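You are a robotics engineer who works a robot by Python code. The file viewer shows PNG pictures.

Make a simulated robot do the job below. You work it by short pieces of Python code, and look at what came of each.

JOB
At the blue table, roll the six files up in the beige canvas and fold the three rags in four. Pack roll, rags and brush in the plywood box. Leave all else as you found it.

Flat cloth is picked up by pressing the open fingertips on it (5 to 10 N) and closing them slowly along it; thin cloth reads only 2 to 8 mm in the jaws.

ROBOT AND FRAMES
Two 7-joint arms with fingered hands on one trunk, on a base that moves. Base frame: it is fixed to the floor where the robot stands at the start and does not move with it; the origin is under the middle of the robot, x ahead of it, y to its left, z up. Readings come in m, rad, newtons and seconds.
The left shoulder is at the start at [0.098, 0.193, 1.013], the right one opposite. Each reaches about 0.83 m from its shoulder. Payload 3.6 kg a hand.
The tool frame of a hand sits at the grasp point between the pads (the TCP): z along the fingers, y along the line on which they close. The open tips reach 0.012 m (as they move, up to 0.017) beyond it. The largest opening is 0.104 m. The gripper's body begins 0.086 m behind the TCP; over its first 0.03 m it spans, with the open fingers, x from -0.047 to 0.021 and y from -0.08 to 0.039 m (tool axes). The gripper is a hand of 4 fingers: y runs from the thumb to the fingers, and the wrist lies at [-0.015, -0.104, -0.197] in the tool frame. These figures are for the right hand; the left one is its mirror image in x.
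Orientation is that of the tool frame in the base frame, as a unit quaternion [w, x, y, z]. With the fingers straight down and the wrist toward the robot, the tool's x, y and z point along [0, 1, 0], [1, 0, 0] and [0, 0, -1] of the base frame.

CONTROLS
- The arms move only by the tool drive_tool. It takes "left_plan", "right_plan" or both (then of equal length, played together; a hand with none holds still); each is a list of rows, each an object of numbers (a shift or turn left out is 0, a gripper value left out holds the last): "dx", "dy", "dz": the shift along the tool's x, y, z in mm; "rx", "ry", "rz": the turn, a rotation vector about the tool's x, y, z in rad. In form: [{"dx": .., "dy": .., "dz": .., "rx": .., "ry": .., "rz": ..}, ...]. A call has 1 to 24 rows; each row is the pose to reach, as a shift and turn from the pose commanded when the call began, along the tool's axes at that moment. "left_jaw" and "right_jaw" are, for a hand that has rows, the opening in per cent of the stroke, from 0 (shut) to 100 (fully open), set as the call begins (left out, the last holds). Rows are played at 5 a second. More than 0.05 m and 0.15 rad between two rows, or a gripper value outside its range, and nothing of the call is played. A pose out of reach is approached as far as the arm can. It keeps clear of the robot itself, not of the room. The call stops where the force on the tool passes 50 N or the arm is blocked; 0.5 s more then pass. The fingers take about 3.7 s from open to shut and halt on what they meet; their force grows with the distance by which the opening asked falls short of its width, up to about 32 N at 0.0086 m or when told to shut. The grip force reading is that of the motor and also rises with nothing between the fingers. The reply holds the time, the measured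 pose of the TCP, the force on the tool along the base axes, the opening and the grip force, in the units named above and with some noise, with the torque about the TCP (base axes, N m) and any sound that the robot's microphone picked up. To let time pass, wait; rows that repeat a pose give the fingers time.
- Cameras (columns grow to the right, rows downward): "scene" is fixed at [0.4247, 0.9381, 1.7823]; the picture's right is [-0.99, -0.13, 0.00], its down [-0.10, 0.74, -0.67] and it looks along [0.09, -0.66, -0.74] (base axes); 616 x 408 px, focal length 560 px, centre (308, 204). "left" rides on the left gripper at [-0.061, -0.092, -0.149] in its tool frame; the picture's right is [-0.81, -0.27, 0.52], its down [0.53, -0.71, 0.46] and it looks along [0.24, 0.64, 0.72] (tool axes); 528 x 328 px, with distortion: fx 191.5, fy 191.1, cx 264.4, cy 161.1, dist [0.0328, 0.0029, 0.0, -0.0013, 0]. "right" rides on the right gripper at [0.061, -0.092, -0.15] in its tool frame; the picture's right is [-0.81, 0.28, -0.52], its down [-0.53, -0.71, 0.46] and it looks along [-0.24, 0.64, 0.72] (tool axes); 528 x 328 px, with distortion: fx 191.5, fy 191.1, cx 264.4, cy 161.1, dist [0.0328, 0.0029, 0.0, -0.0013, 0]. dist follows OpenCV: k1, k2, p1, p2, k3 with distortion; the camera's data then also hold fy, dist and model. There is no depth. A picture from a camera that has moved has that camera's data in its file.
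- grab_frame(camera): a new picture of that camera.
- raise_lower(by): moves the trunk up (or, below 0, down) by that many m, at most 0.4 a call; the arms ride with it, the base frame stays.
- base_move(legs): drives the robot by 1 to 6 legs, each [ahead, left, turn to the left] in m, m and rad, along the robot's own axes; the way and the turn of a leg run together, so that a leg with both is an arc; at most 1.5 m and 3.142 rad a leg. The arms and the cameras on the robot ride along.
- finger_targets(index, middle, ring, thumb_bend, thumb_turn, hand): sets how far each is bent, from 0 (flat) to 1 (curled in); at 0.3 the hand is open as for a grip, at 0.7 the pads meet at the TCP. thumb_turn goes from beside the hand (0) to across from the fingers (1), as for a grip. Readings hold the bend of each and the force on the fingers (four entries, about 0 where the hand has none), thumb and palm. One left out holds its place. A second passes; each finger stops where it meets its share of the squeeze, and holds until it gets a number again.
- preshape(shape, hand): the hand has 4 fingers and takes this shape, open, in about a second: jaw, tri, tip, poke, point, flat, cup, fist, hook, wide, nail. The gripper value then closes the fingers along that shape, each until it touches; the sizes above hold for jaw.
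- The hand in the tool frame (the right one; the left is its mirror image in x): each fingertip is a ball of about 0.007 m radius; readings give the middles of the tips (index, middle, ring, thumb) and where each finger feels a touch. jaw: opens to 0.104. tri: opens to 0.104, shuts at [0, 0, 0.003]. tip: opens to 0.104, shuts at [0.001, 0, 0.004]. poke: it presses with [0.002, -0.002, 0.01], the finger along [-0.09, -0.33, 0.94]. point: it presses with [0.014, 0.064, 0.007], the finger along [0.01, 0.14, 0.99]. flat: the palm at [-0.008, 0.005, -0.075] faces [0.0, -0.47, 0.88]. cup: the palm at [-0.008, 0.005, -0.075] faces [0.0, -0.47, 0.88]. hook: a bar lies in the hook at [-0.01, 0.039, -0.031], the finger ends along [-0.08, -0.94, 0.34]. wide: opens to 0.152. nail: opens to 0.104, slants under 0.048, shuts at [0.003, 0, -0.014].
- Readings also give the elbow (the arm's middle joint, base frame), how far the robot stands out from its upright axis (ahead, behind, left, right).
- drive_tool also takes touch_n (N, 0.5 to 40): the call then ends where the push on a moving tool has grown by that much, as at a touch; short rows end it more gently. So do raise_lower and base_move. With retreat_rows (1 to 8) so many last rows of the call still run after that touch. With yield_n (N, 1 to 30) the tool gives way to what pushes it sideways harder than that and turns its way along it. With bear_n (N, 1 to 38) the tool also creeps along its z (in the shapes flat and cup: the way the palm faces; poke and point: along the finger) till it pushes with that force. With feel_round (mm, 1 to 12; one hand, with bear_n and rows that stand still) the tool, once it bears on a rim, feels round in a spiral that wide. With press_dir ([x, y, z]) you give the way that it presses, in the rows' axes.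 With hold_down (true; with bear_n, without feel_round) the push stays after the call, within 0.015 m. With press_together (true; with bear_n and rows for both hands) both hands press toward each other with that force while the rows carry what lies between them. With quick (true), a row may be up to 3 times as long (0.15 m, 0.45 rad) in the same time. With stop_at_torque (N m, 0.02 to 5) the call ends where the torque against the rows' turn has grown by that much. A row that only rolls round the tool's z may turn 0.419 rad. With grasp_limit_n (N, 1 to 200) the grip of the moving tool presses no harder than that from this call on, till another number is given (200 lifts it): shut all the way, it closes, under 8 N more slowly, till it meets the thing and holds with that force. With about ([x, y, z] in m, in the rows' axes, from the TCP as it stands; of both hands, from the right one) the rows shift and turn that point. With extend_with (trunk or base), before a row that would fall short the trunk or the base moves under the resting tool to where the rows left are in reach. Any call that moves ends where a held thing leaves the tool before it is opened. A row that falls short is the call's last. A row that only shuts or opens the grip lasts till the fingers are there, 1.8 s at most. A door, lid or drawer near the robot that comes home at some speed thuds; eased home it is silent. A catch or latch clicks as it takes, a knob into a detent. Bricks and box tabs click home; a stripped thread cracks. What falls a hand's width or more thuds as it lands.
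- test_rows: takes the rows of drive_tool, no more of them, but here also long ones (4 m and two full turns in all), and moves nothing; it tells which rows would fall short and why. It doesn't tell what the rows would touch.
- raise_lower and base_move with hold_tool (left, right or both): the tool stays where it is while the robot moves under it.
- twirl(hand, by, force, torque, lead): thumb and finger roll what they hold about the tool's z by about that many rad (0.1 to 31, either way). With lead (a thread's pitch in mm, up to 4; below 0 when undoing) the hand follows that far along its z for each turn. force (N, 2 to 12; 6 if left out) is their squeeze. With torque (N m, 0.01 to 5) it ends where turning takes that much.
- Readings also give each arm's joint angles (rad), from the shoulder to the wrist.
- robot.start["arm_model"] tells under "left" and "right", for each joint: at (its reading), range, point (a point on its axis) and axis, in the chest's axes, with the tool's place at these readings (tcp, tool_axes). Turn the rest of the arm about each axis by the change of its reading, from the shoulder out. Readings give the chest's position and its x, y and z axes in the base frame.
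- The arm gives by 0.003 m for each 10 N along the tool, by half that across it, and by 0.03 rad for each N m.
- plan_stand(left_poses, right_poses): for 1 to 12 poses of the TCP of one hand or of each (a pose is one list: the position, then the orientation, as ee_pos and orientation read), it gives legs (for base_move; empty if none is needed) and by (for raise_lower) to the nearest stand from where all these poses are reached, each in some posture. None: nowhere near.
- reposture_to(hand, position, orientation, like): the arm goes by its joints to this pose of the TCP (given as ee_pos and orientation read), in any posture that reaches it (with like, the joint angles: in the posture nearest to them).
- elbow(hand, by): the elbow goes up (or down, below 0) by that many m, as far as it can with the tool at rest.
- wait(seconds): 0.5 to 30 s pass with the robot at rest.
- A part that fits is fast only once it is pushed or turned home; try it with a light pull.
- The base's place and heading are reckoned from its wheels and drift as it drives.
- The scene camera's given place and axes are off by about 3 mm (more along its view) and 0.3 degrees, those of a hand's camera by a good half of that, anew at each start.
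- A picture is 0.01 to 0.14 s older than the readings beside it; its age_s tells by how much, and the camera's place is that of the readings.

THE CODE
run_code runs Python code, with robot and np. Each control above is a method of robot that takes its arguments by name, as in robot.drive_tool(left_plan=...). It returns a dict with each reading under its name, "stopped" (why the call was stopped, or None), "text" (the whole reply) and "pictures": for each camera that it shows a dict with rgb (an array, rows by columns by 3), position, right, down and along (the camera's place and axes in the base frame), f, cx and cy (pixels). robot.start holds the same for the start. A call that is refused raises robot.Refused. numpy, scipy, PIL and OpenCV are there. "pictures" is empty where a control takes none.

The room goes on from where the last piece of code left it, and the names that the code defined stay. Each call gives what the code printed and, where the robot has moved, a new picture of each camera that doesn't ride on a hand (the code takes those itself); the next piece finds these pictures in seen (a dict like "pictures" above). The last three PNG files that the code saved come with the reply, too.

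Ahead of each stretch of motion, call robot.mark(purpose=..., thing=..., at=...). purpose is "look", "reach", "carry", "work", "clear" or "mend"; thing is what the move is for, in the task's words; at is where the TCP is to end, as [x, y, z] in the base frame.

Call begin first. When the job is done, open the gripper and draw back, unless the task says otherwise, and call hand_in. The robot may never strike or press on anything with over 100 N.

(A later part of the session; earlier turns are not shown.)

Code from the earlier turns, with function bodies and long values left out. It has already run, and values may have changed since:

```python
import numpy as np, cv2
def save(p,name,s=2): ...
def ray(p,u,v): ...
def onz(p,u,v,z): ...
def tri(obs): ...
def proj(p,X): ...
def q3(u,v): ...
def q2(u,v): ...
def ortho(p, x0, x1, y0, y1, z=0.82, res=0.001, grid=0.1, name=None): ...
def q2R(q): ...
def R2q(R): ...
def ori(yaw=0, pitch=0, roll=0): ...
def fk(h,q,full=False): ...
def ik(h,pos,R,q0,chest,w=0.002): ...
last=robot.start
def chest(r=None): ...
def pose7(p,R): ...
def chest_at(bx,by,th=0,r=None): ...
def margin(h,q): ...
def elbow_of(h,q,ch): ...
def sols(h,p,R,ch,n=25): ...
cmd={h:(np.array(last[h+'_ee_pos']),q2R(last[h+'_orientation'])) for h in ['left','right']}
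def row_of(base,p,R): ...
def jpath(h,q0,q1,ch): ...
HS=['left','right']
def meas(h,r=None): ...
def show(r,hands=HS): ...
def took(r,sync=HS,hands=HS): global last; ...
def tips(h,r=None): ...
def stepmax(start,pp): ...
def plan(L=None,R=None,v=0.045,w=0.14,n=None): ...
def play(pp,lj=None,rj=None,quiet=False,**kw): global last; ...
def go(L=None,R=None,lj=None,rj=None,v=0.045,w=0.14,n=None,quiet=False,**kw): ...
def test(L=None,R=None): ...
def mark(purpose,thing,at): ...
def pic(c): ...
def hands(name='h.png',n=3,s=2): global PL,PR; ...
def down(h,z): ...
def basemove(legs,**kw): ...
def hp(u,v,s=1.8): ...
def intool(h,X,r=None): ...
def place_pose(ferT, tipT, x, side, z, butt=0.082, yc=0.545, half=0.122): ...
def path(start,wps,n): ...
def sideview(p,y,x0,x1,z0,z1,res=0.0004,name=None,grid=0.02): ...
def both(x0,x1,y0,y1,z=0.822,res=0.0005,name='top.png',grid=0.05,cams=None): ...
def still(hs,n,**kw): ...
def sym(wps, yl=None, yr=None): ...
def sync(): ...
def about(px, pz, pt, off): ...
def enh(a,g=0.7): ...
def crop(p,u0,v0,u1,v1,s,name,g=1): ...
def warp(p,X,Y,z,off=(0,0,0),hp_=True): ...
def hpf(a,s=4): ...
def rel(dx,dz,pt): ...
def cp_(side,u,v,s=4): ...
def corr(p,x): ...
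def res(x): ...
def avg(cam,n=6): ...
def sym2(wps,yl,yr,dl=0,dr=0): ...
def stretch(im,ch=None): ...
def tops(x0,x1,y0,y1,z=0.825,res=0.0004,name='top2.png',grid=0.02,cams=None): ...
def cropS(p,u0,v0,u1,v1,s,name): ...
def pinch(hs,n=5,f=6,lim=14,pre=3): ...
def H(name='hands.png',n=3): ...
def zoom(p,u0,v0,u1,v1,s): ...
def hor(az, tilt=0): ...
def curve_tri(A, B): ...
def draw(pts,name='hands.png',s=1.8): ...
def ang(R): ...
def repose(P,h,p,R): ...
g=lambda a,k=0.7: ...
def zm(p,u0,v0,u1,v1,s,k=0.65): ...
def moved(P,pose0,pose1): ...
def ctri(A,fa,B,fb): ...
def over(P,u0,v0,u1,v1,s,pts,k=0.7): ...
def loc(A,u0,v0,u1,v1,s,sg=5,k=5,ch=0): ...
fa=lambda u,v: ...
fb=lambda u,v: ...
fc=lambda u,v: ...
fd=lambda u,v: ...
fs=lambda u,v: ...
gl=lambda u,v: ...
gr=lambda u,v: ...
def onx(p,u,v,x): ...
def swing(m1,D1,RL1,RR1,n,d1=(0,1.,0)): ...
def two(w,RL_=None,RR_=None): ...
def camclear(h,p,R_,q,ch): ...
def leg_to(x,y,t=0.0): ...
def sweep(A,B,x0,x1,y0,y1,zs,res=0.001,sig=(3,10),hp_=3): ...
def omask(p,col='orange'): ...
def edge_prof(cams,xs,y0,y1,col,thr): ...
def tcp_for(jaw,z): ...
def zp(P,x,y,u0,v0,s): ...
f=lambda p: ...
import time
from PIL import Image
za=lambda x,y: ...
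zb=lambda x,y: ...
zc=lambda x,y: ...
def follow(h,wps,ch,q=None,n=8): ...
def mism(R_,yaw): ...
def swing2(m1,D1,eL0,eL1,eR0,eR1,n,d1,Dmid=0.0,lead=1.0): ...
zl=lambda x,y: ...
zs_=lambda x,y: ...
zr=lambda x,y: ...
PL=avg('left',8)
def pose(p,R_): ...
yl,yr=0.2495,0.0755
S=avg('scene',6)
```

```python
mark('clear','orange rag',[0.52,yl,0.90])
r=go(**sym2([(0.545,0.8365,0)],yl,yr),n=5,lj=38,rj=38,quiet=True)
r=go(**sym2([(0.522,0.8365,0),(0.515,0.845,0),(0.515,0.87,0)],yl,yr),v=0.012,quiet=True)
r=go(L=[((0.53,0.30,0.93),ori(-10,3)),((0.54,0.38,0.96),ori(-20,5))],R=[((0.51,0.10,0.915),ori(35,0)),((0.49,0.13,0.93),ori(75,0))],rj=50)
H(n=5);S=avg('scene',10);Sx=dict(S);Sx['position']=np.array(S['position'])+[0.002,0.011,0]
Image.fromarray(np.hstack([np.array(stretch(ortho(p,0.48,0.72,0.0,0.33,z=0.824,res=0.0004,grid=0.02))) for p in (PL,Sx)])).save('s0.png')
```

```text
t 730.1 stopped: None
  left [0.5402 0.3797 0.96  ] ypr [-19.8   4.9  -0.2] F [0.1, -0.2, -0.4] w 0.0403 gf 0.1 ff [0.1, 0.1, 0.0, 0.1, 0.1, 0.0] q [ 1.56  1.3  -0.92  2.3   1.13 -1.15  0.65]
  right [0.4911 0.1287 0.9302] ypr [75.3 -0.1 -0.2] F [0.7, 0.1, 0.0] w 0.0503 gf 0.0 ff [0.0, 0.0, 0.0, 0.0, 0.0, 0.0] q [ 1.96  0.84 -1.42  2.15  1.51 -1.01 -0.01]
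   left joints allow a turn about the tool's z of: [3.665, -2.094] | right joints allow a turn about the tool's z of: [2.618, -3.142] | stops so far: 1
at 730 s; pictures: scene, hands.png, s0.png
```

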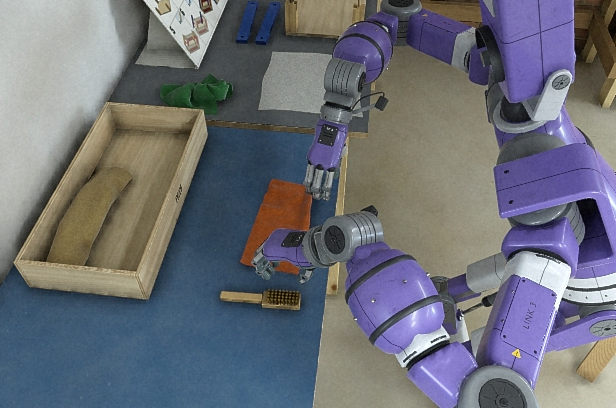

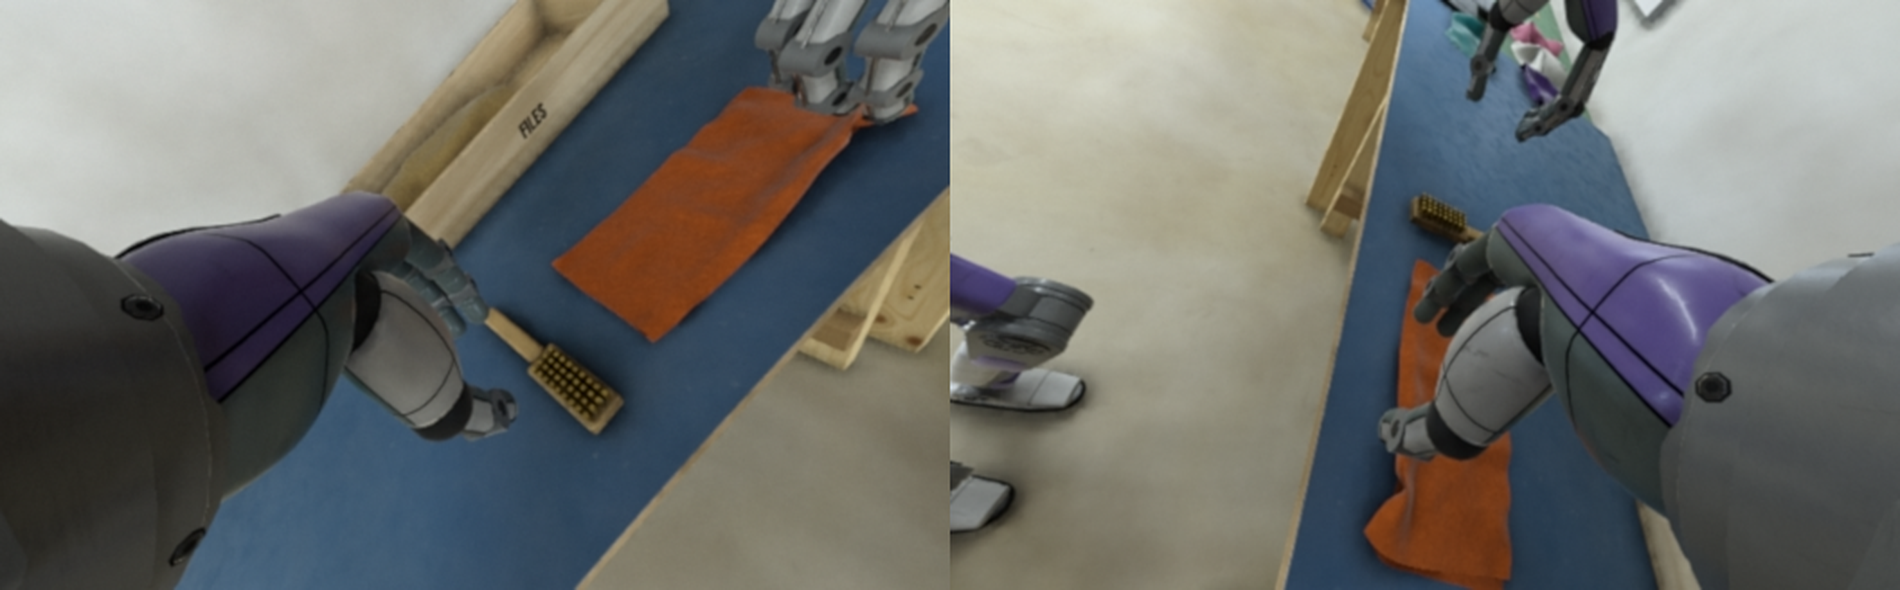

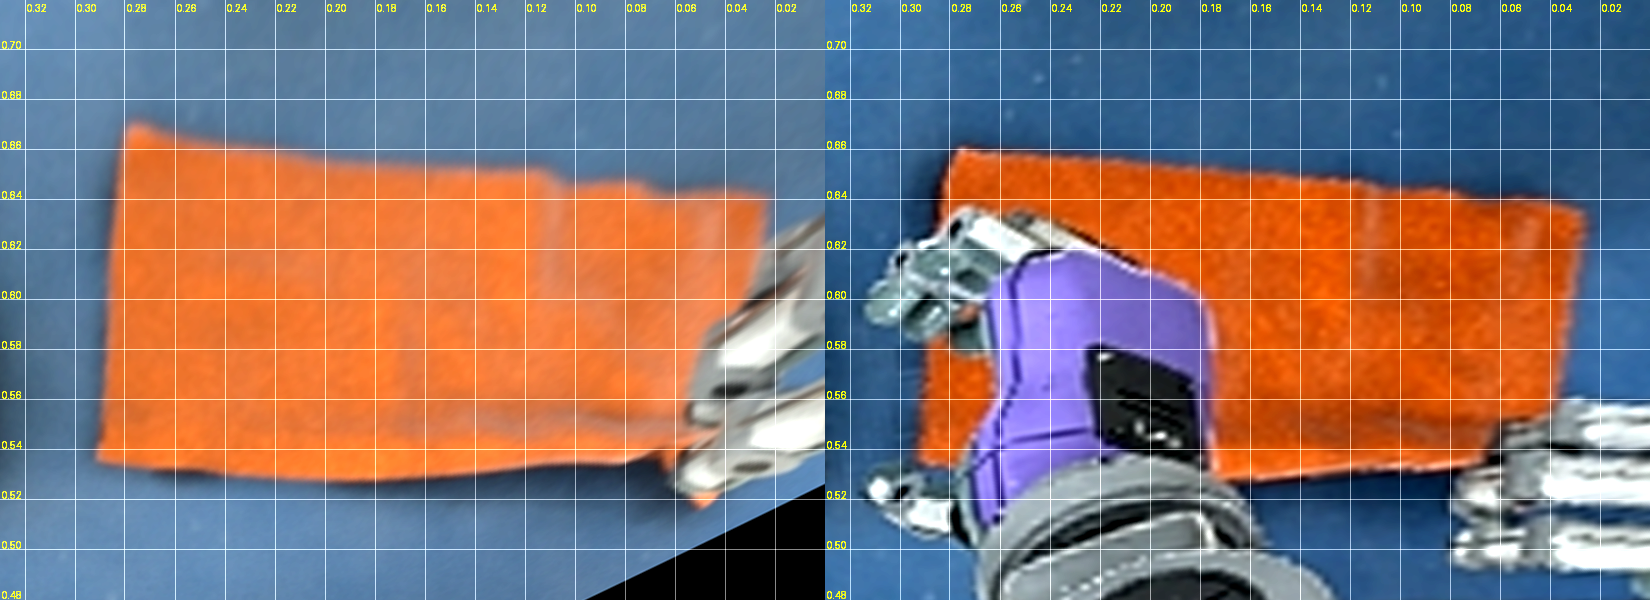

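```python
PR=avg('right',10)
Image.fromarray(zm(PR,215,225,330,328,12,0.55).astype(np.uint8)).save('z.png')
stretch_=stretch(ortho(PR,0.48,0.70,0.0,0.2,z=0.824,res=0.0003,grid=0.02));Image.fromarray(stretch_).save('s0.png')
```

```text
at 730 s; pictures: z.png, s0.png
```

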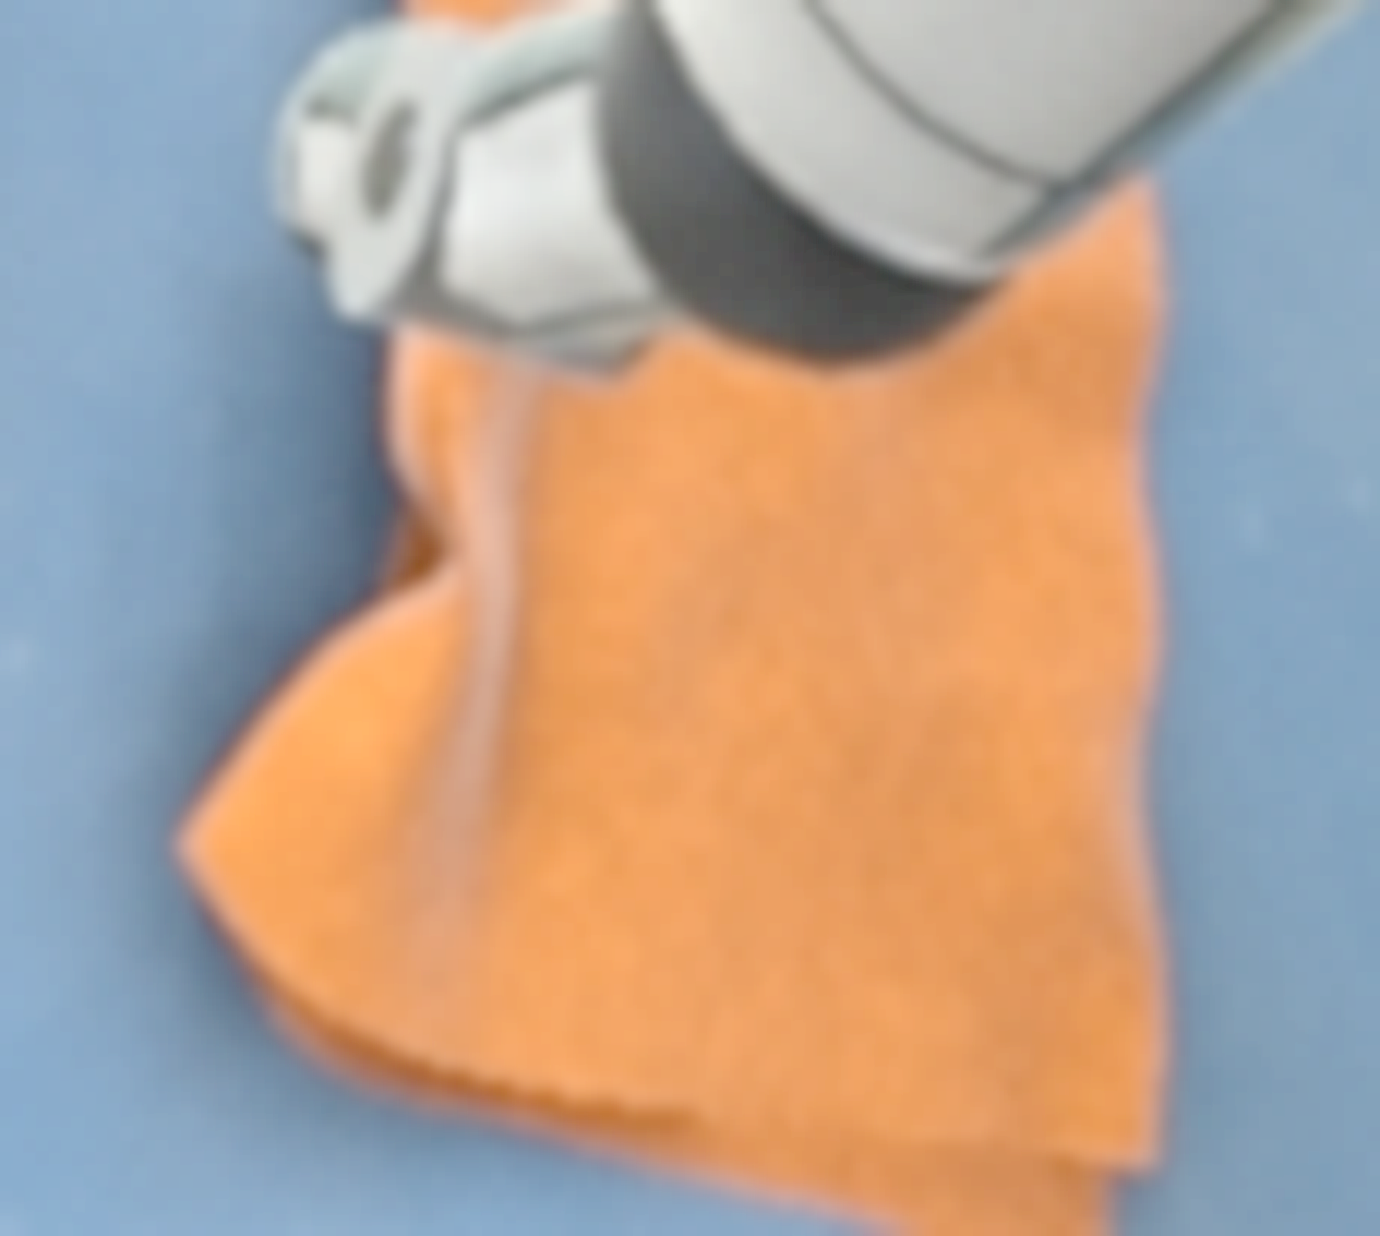

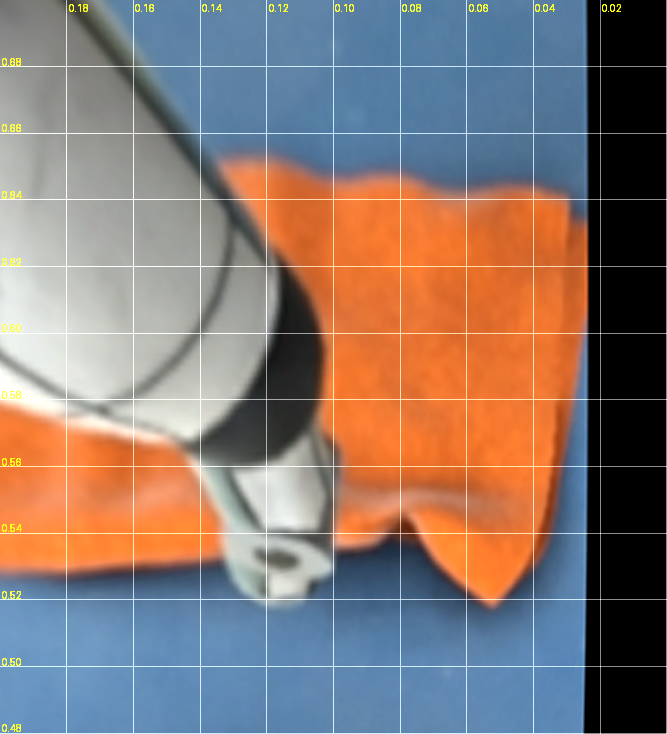

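```python
pc=np.array([0.588,0.158,0.836]);R84=ori(84.5,0)
mark('reach','orange rag',pc)
basemove([leg_to(0.232,0.17)])
print(last['robot x, y, heading'])
test(R=[(pc+[0.003,0,0.045],R84),(pc,R84),((0.60,0.155,0.965),R84),((0.70,0.08,1.03),ori(50,3)),((0.80,-0.01,1.05),ori(10,5)),((0.90,-0.022,1.045),ori(0,8)),((0.97,-0.022,0.985),ori(0,12)),((1.04,-0.022,0.975),ori(0,16))])
go(R=[(pc+[0.003,0,0.04],R84)],v=0.03)
H(n=6)
Image.fromarray(np.hstack([np.array(stretch(ortho(p,0.48,0.72,0.0,0.33,z=0.824,res=0.0004,grid=0.02))) for p in (PL,PR)])).save('s0.png')
```

```text
t 731.8 stopped: None
  left [0.7051 0.3911 0.9598] ypr [-20.1   4.9  -0.2] F [0.5, 0.1, -0.2] w 0.0403 gf 0.0 ff [0.1, 0.0, 0.0, 0.0, 0.0, 0.0] q [ 1.56  1.3  -0.92  2.3   1.13 -1.15  0.65]
  right [0.6543 0.1401 0.9299] ypr [74.8 -0.2 -0.3] F [0.7, 0.2, -0.4] w 0.0503 gf 0.0 ff [0.0, 0.1, 0.0, 0.1, 0.0, 0.0] q [ 1.96  0.84 -1.42  2.15  1.51 -1.01 -0.  ]
   stops so far: 1
[0.2301, 0.1728, -0.003]
every row is in reach
t 733.1 stopped: None
  right [0.5908 0.1583 0.876 ] ypr [84.5 -0.   0.2] F [0.6, 0.3, -0.2] w 0.0503 gf 0.1 ff [0.0, 0.0, 0.0, 0.1, 0.0, 0.0] q [ 1.83  0.83 -1.5   2.28  1.37 -0.95 -0.03]
   right joints allow a turn about the tool's z of: [0.698, -3.316] | stops so far: 1
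at 733 s; pictures: scene, hands.png, s0.png
```

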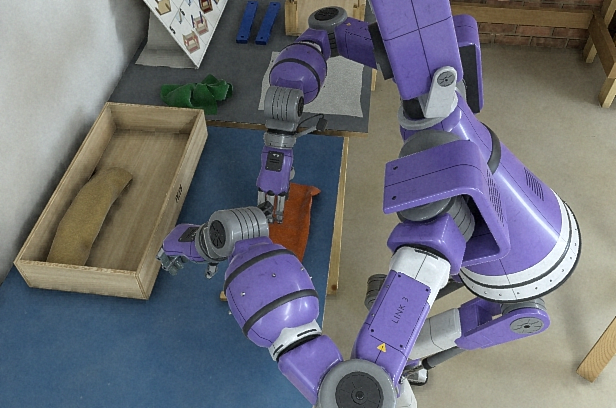

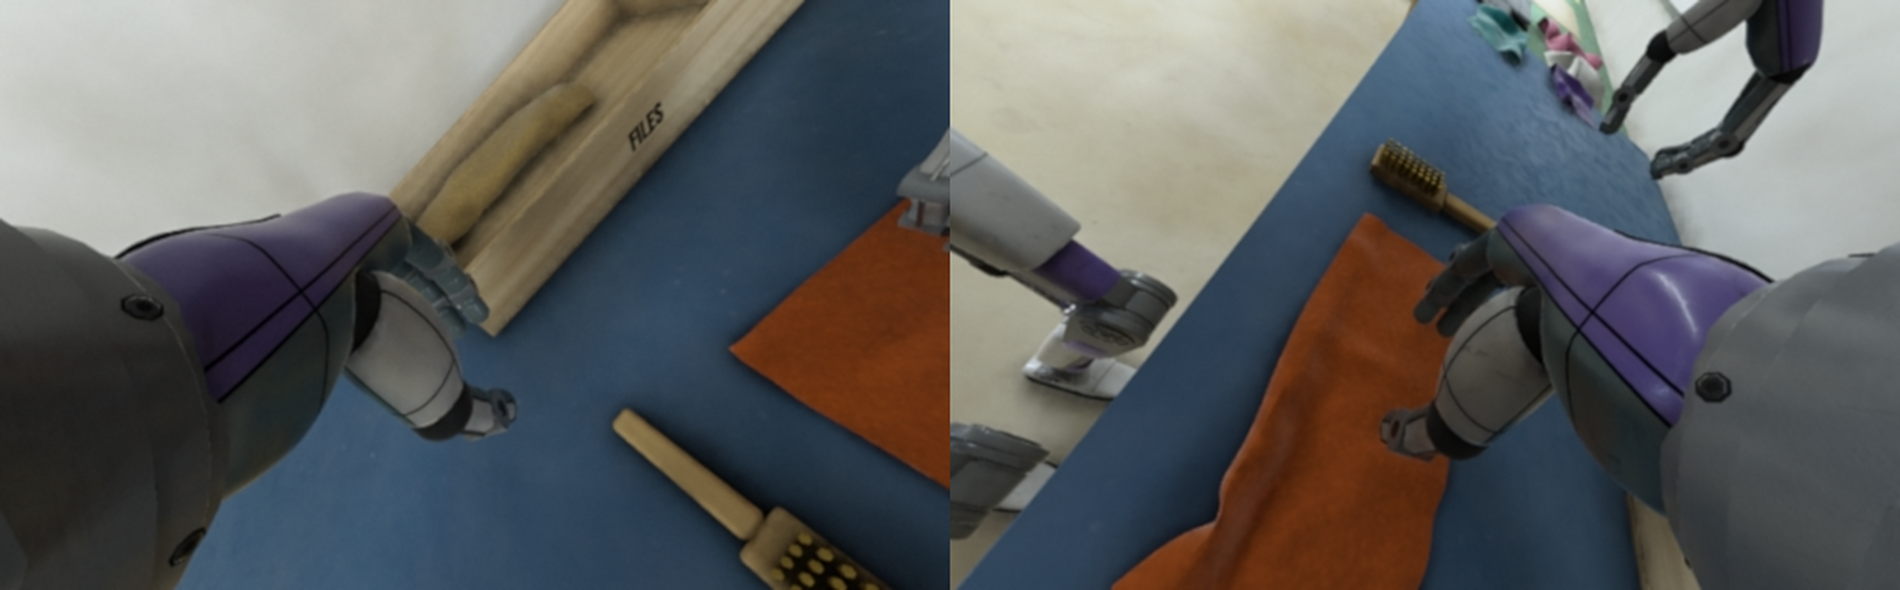

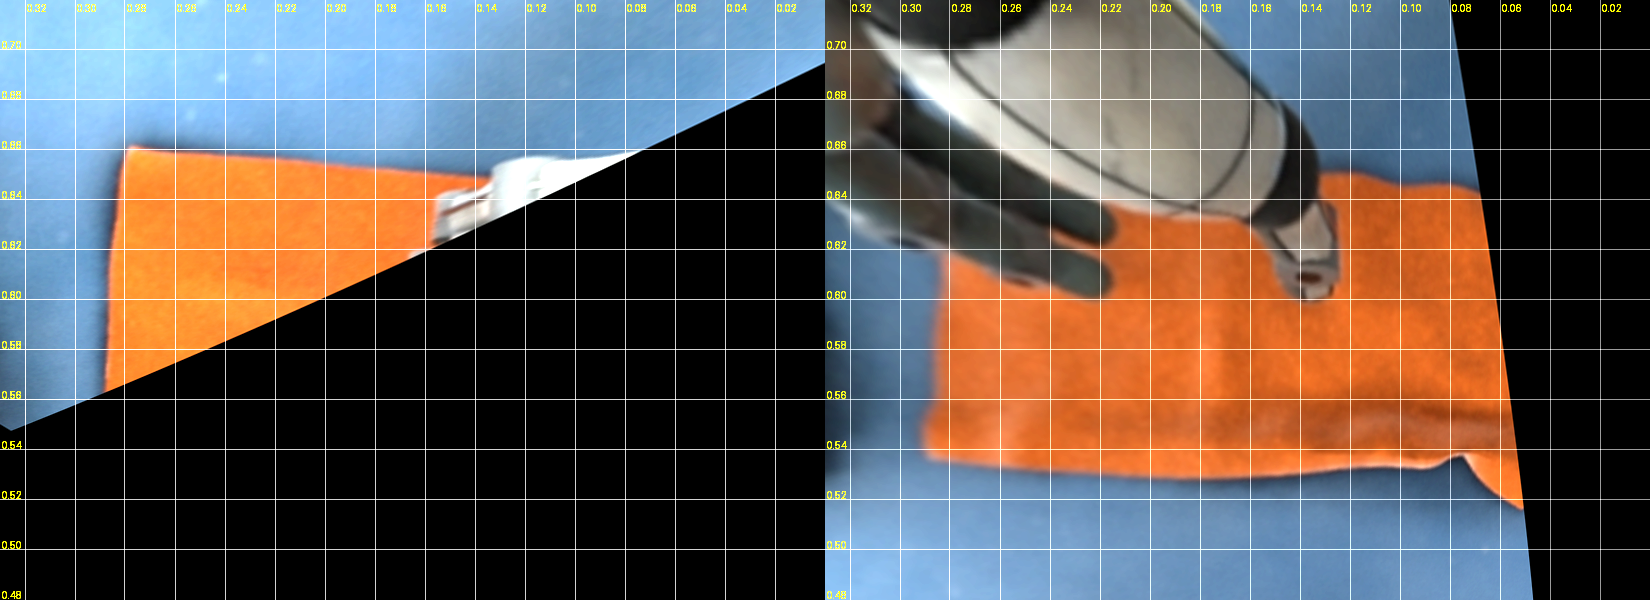

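```python
pc=np.array([0.587,0.159,0.836])
r=go(R=[(pc,R84)],v=0.015,quiet=True)
r=still(['right'],3,bear_n=8)
print(last['right_wrist_torque'])
mark('work','orange rag',pc)
for k in range(3):
    r=still(['right'],9,bear_n=8,grasp_limit_n=28,rj=0)
    if not r['stopped']: break
print(last['right_fingertips'],last['right_wrist_torque'])
H()
```

```text
t 736.1 stopped: None
  right [0.5862 0.1599 0.8322] ypr [84.4  0.3  0. ] F [1.2, -0.3, 10.5] w 0.0511 gf 0.1 ff [0.0, 0.0, 0.1, 0.1, 0.0, 0.1] q [ 1.75  0.82 -1.57  2.26  1.24 -0.88 -0.04]
   right joints allow a turn about the tool's z of: [1.571, -3.491] | stops so far: 1
[-0.28, 0.12, 0.05]
t 740.5 stopped: None
  right [0.586  0.1592 0.8322] ypr [84.4 -0.   0. ] F [0.9, -1.6, 6.8] w 0.0 gf 28.4 ff [0.0, 0.0, 0.0, 0.1, 0.0, 0.0] q [ 1.75  0.82 -1.57  2.26  1.24 -0.88 -0.04]
   right joints allow a turn about the tool's z of: [2.443, -3.491] | stops so far: 1
[[0.0075, 0.0027, 0.0035], [-0.0129, -0.0009, 0.0035], [-0.0269, 0.0003, -0.0005], [0.0001, -0.0102, 0.0027]] [-0.06, 0.08, 0.06]
at 741 s; pictures: scene, hands.png
```

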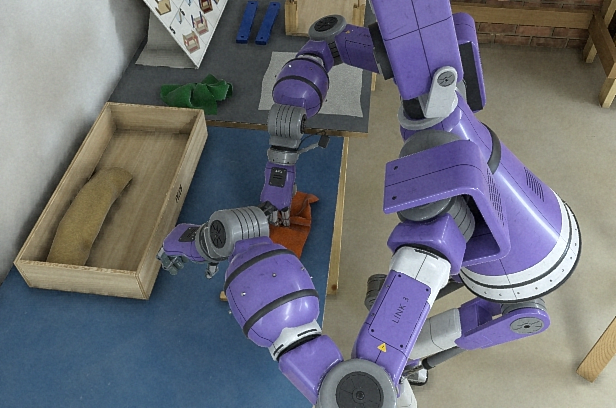

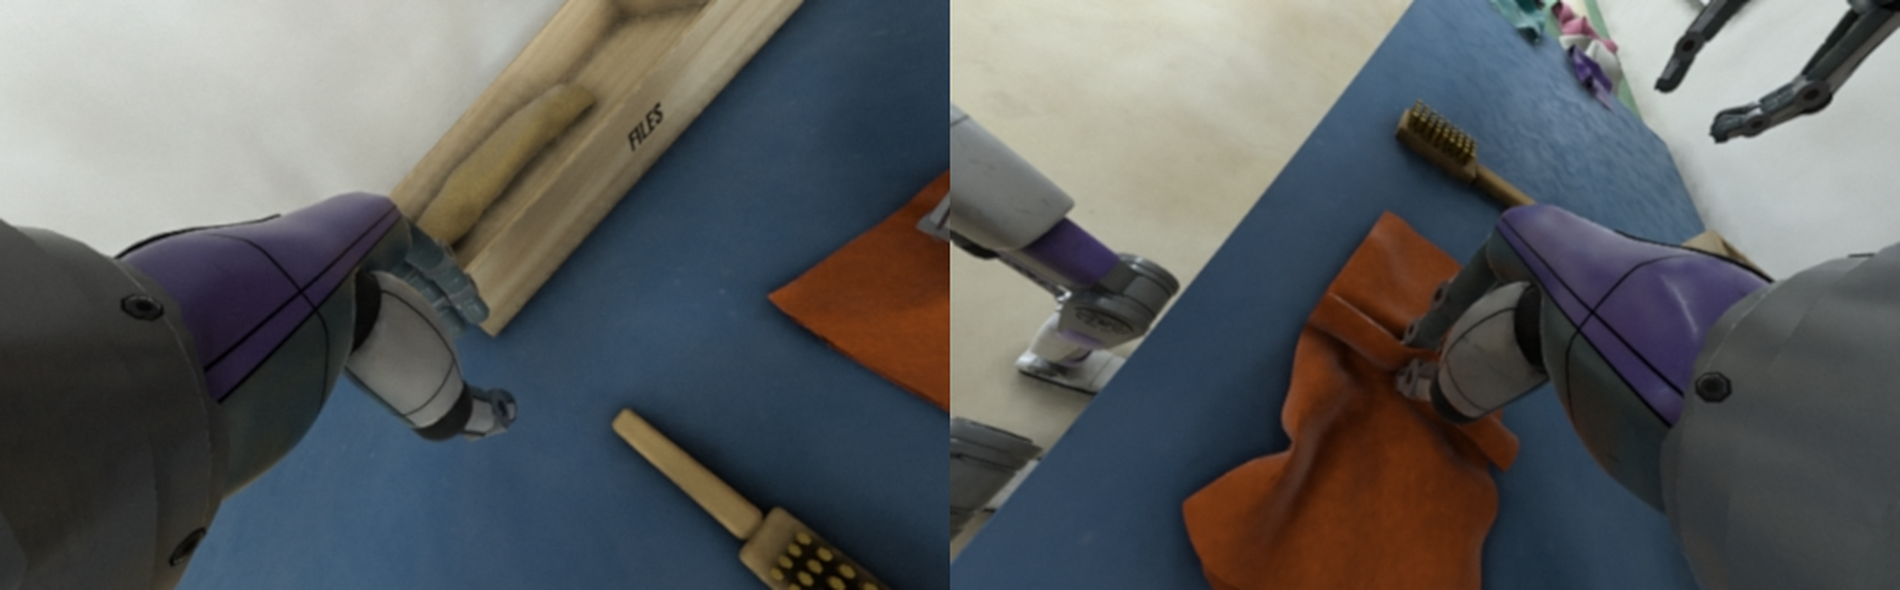

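```python
mark('work','orange rag',[0.62,0.15,0.97])
r=go(R=[((0.587,0.159,0.875),R84)],v=0.015)
sync();H(n=5)
Image.fromarray(zm(PR,200,100,340,328,5,0.55).astype(np.uint8)).save('z.png')
```

```text
t 741.9 stopped: None
  right [0.5866 0.1587 0.8716] ypr [84.4 -0.   0. ] F [0.6, 0.3, -0.6] w 0.0 gf 28.3 ff [0.0, 0.1, 0.0, 0.0, 0.1, 0.1] q [ 1.82  0.83 -1.5   2.3   1.34 -0.95 -0.01]
   right joints allow a turn about the tool's z of: [0.698, -3.491] | stops so far: 1
at 743 s; pictures: scene, hands.png, z.png
```

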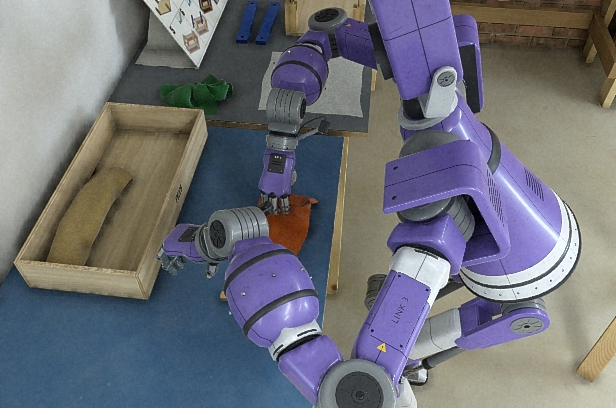

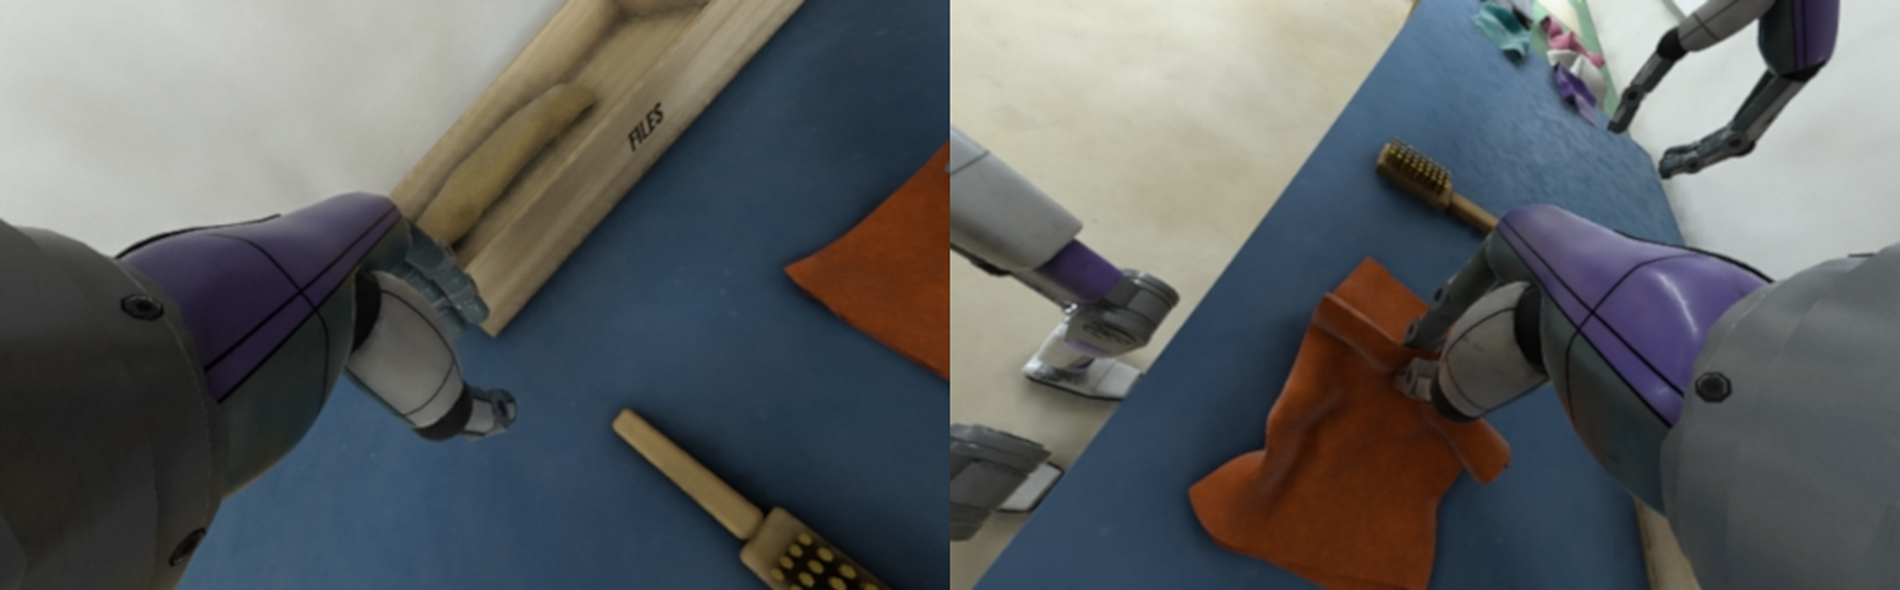

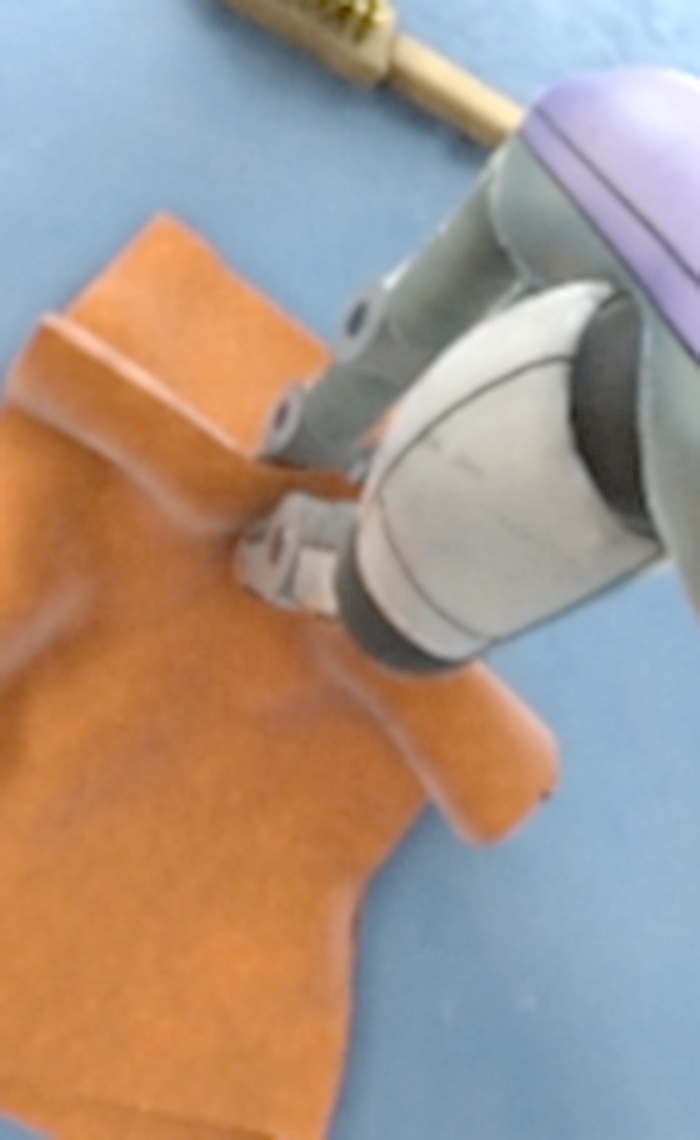

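```python
mark('carry','orange rag',[0.93,-0.022,1.045])
Rw=[((0.592,0.157,0.925),R84),((0.615,0.145,0.985),ori(80,0)),((0.70,0.07,1.035),ori(48,2)),((0.81,-0.005,1.052),ori(12,3)),((0.93,-0.022,1.045),ori(0,4))]
test(R=Rw)
r=go(R=Rw,v=0.024,w=0.1)
time.sleep(2);H(n=6);S=avg('scene',8);Sx=dict(S);Sx['position']=np.array(S['position'])+[0.002,0.011,0]
Image.fromarray(np.hstack([zm(PR,190,130,370,310,5,0.55),zm(S,70,20,220,170,6,0.7)]).astype(np.uint8)).save('z.png')
```

```text
every row is in reach
t 750.3 stopped: None
  right [ 0.9305 -0.0209  1.0452] ypr [0.3 4.  0.1] F [0.4, 0.4, -0.4] w 0.0 gf 28.1 ff [0.0, 0.0, 0.1, 0.1, 0.1, 0.0] q [ 2.2   0.64 -1.4   1.29  1.15 -1.24  0.67]
   right joints allow a turn about the tool's z of: [1.396, -1.047] | stops so far: 1
at 754 s; pictures: scene, hands.png, z.png
```

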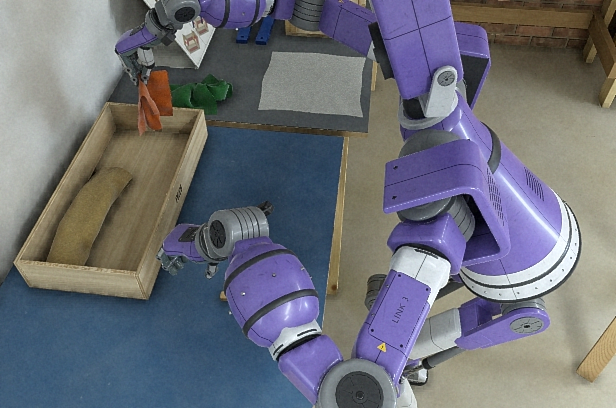

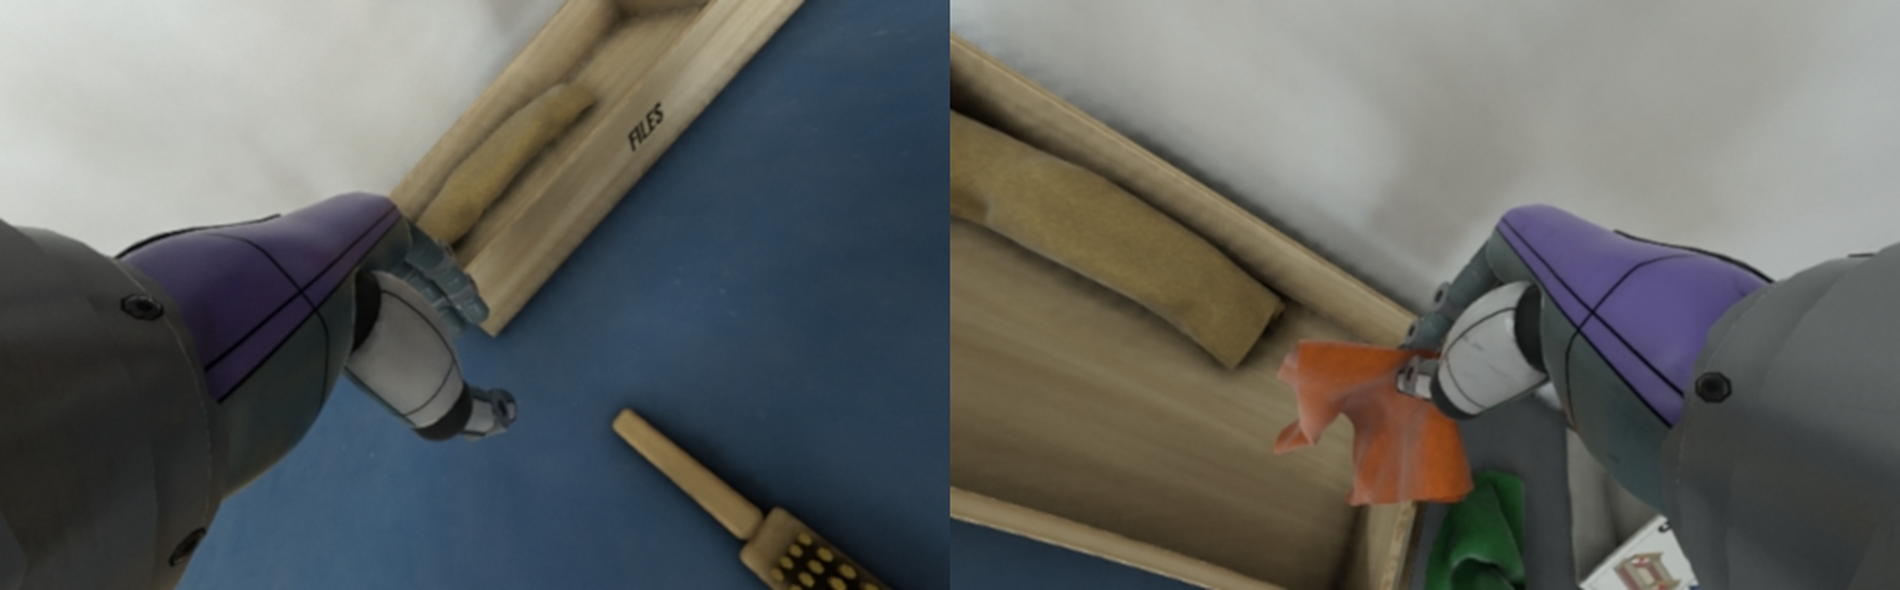

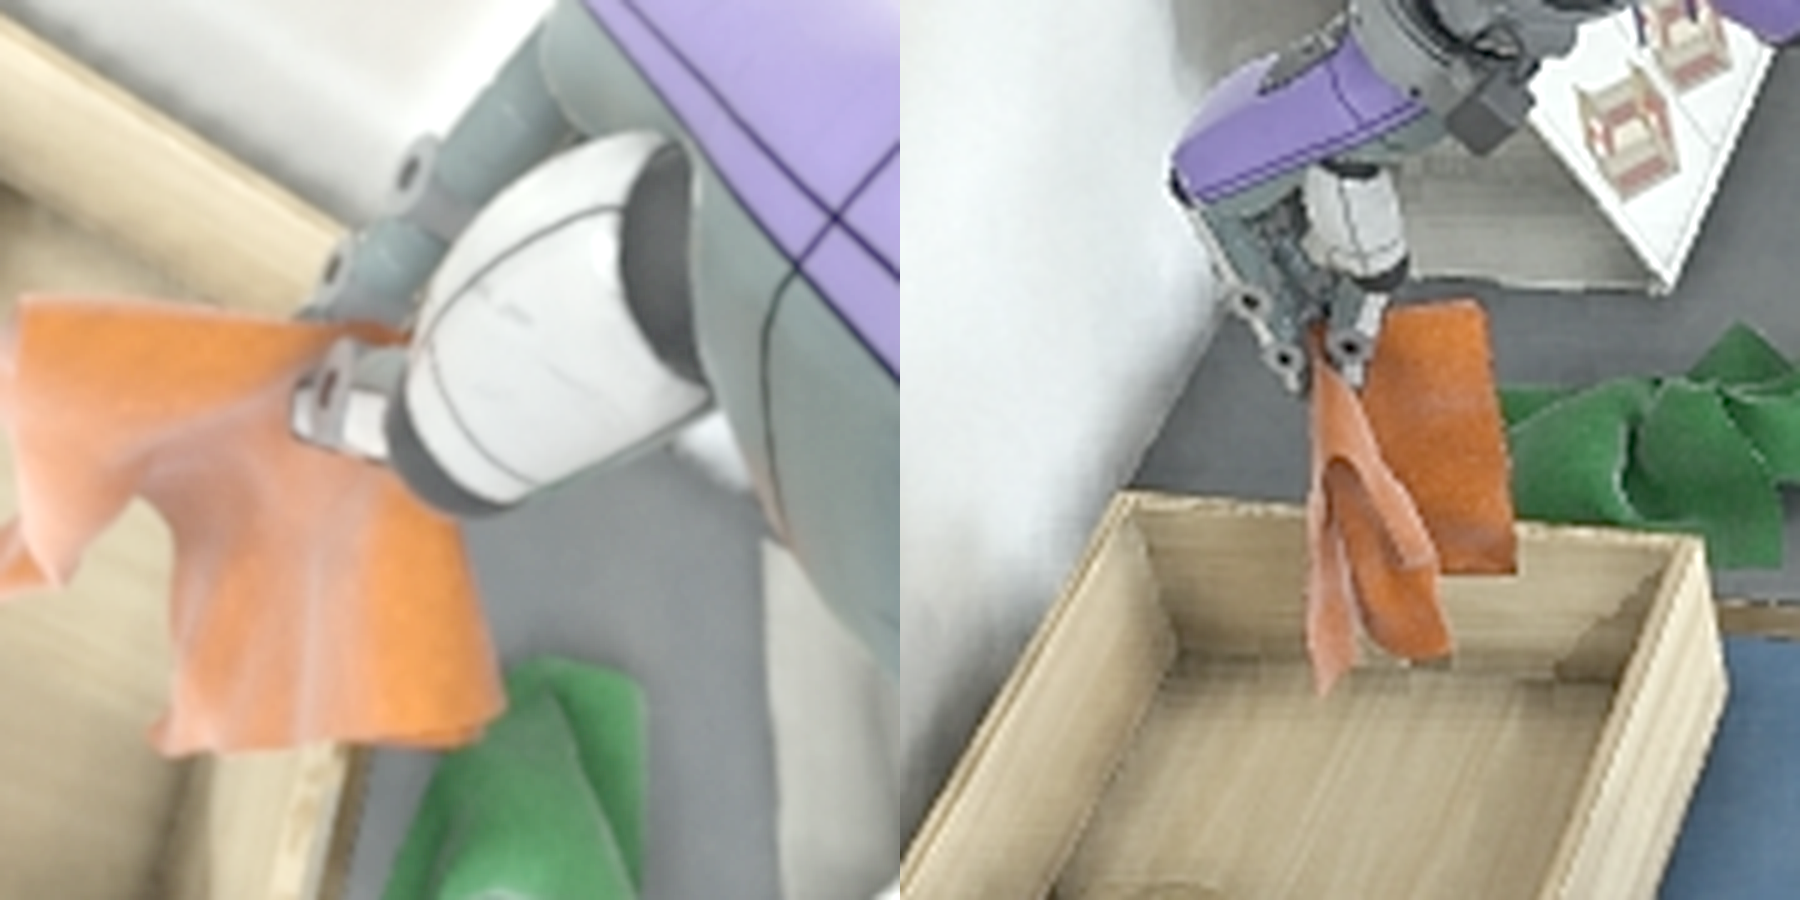

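```python
zr=lambda x,y: zp(PR,x,y,190,130,5); zs_=lambda x,y: zp(Sx,x-900,y,70,20,6)
for n_,a,b in [('top+y',(22,300),(1335,458)),('top-y',(500,708),(1475,303)),('bot-y',(160,750),(1517,572)),('pucker',(62,585),(1432,565)),('bot+y thumb',(0,600),(1450,655)),]:
    x,e=tri([zr(*a),zs_(*b)]);print(n_,x.round(3),e)
for n_,a,b in [('bot+y thumb',hp(1274,452),(1450,655)),('bot+y fing',hp(1277,376),(1325,692)),('box corner',hp(1413,505),(1700,540))]:
    x,e=tri([a,zs_(*b)]);print(n_,x.round(3),e)
print(onz(*hp(1228,367),0.84),onz(*hp(1283,300),0.845),onz(*hp(1413,505),0.905))
ortho(PR,0.80,1.10,-0.14,0.2,z=0.83,res=0.0004,grid=0.02).save('s0.png')
```

```text
top+y [0.904 0.035 1.047] [0.0004, 0.0004]
top-y [ 0.884 -0.065  1.045] [0.0, 0.0]
bot-y [ 0.885 -0.053  0.927] [0.0011, 0.0011]
pucker [ 0.896 -0.006  0.967] [0.0012, 0.0012]
bot+y thumb [ 0.898 -0.002  0.925] [0.0005, 0.0005]
bot+y thumb [0.892 0.009 0.935] [0.0008, 0.0008]
bot+y fing [0.935 0.033 0.932] [0.0001, 0.0001]
box corner [ 0.876 -0.133  0.881] [0.036, 0.036]
[0.9607 0.0714 0.84  ] [1.0473 0.069  0.845 ] [ 0.9054 -0.1126  0.905 ]
at 754 s; pictures: s0.png
```

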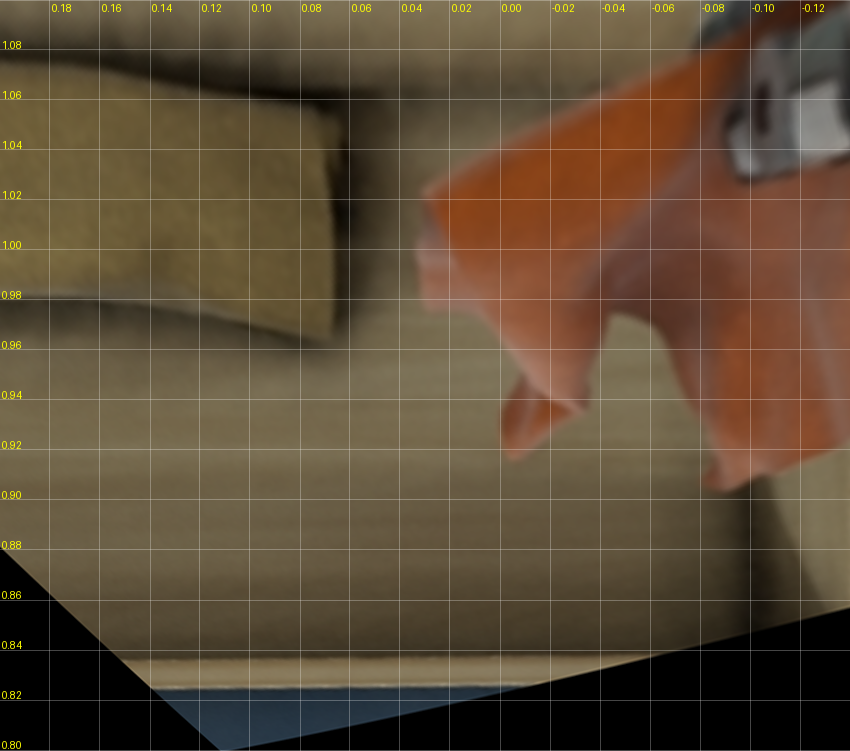

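```python
y=-0.018
A=[((0.975,y,1.005),ori(4,10)),((1.02,y,0.982),ori(5,16)),((1.05,y,0.972),ori(5,20))]
B=[((1.04,y,0.953),ori(5,18)),((1.0,y,0.9265),ori(5,12)),((0.955,y,0.893),ori(4,6)),((0.916,y,0.857),ori(3,1)),((0.902,y,0.8465),ori(3,-2))]
test(R=A+B)
mark('carry','orange rag',B[-1][0])
t=robot.test_rows(right_plan=[row_of(cmd['right'],np.array(p),R_) for p,R_ in A+B])['text']
if t.startswith('every'):
    r=go(R=A,v=0.02)
    PR=avg('right',2);S=avg('scene',3)
    a=np.hstack([zm(PR,190,130,370,310,5,0.55),zm(S,40,30,190,180,6,0.7)])
    Image.fromarray(a.astype(np.uint8)).save('z.png')
```

```text
every row is in reach
t 756.5 stopped: None
  right [ 1.0507 -0.0156  0.9729] ypr [ 5.3 19.7  0.2] F [0.4, 0.2, -0.6] w 0.0 gf 28.1 ff [0.0, 0.1, 0.0, 0.0, 0.1, 0.0] q [ 2.02  0.39 -1.37  0.74  1.08 -0.67  0.39]
   right joints allow a turn about the tool's z of: [0.873, 0.0] | stops so far: 1
at 757 s; pictures: scene, z.png
```

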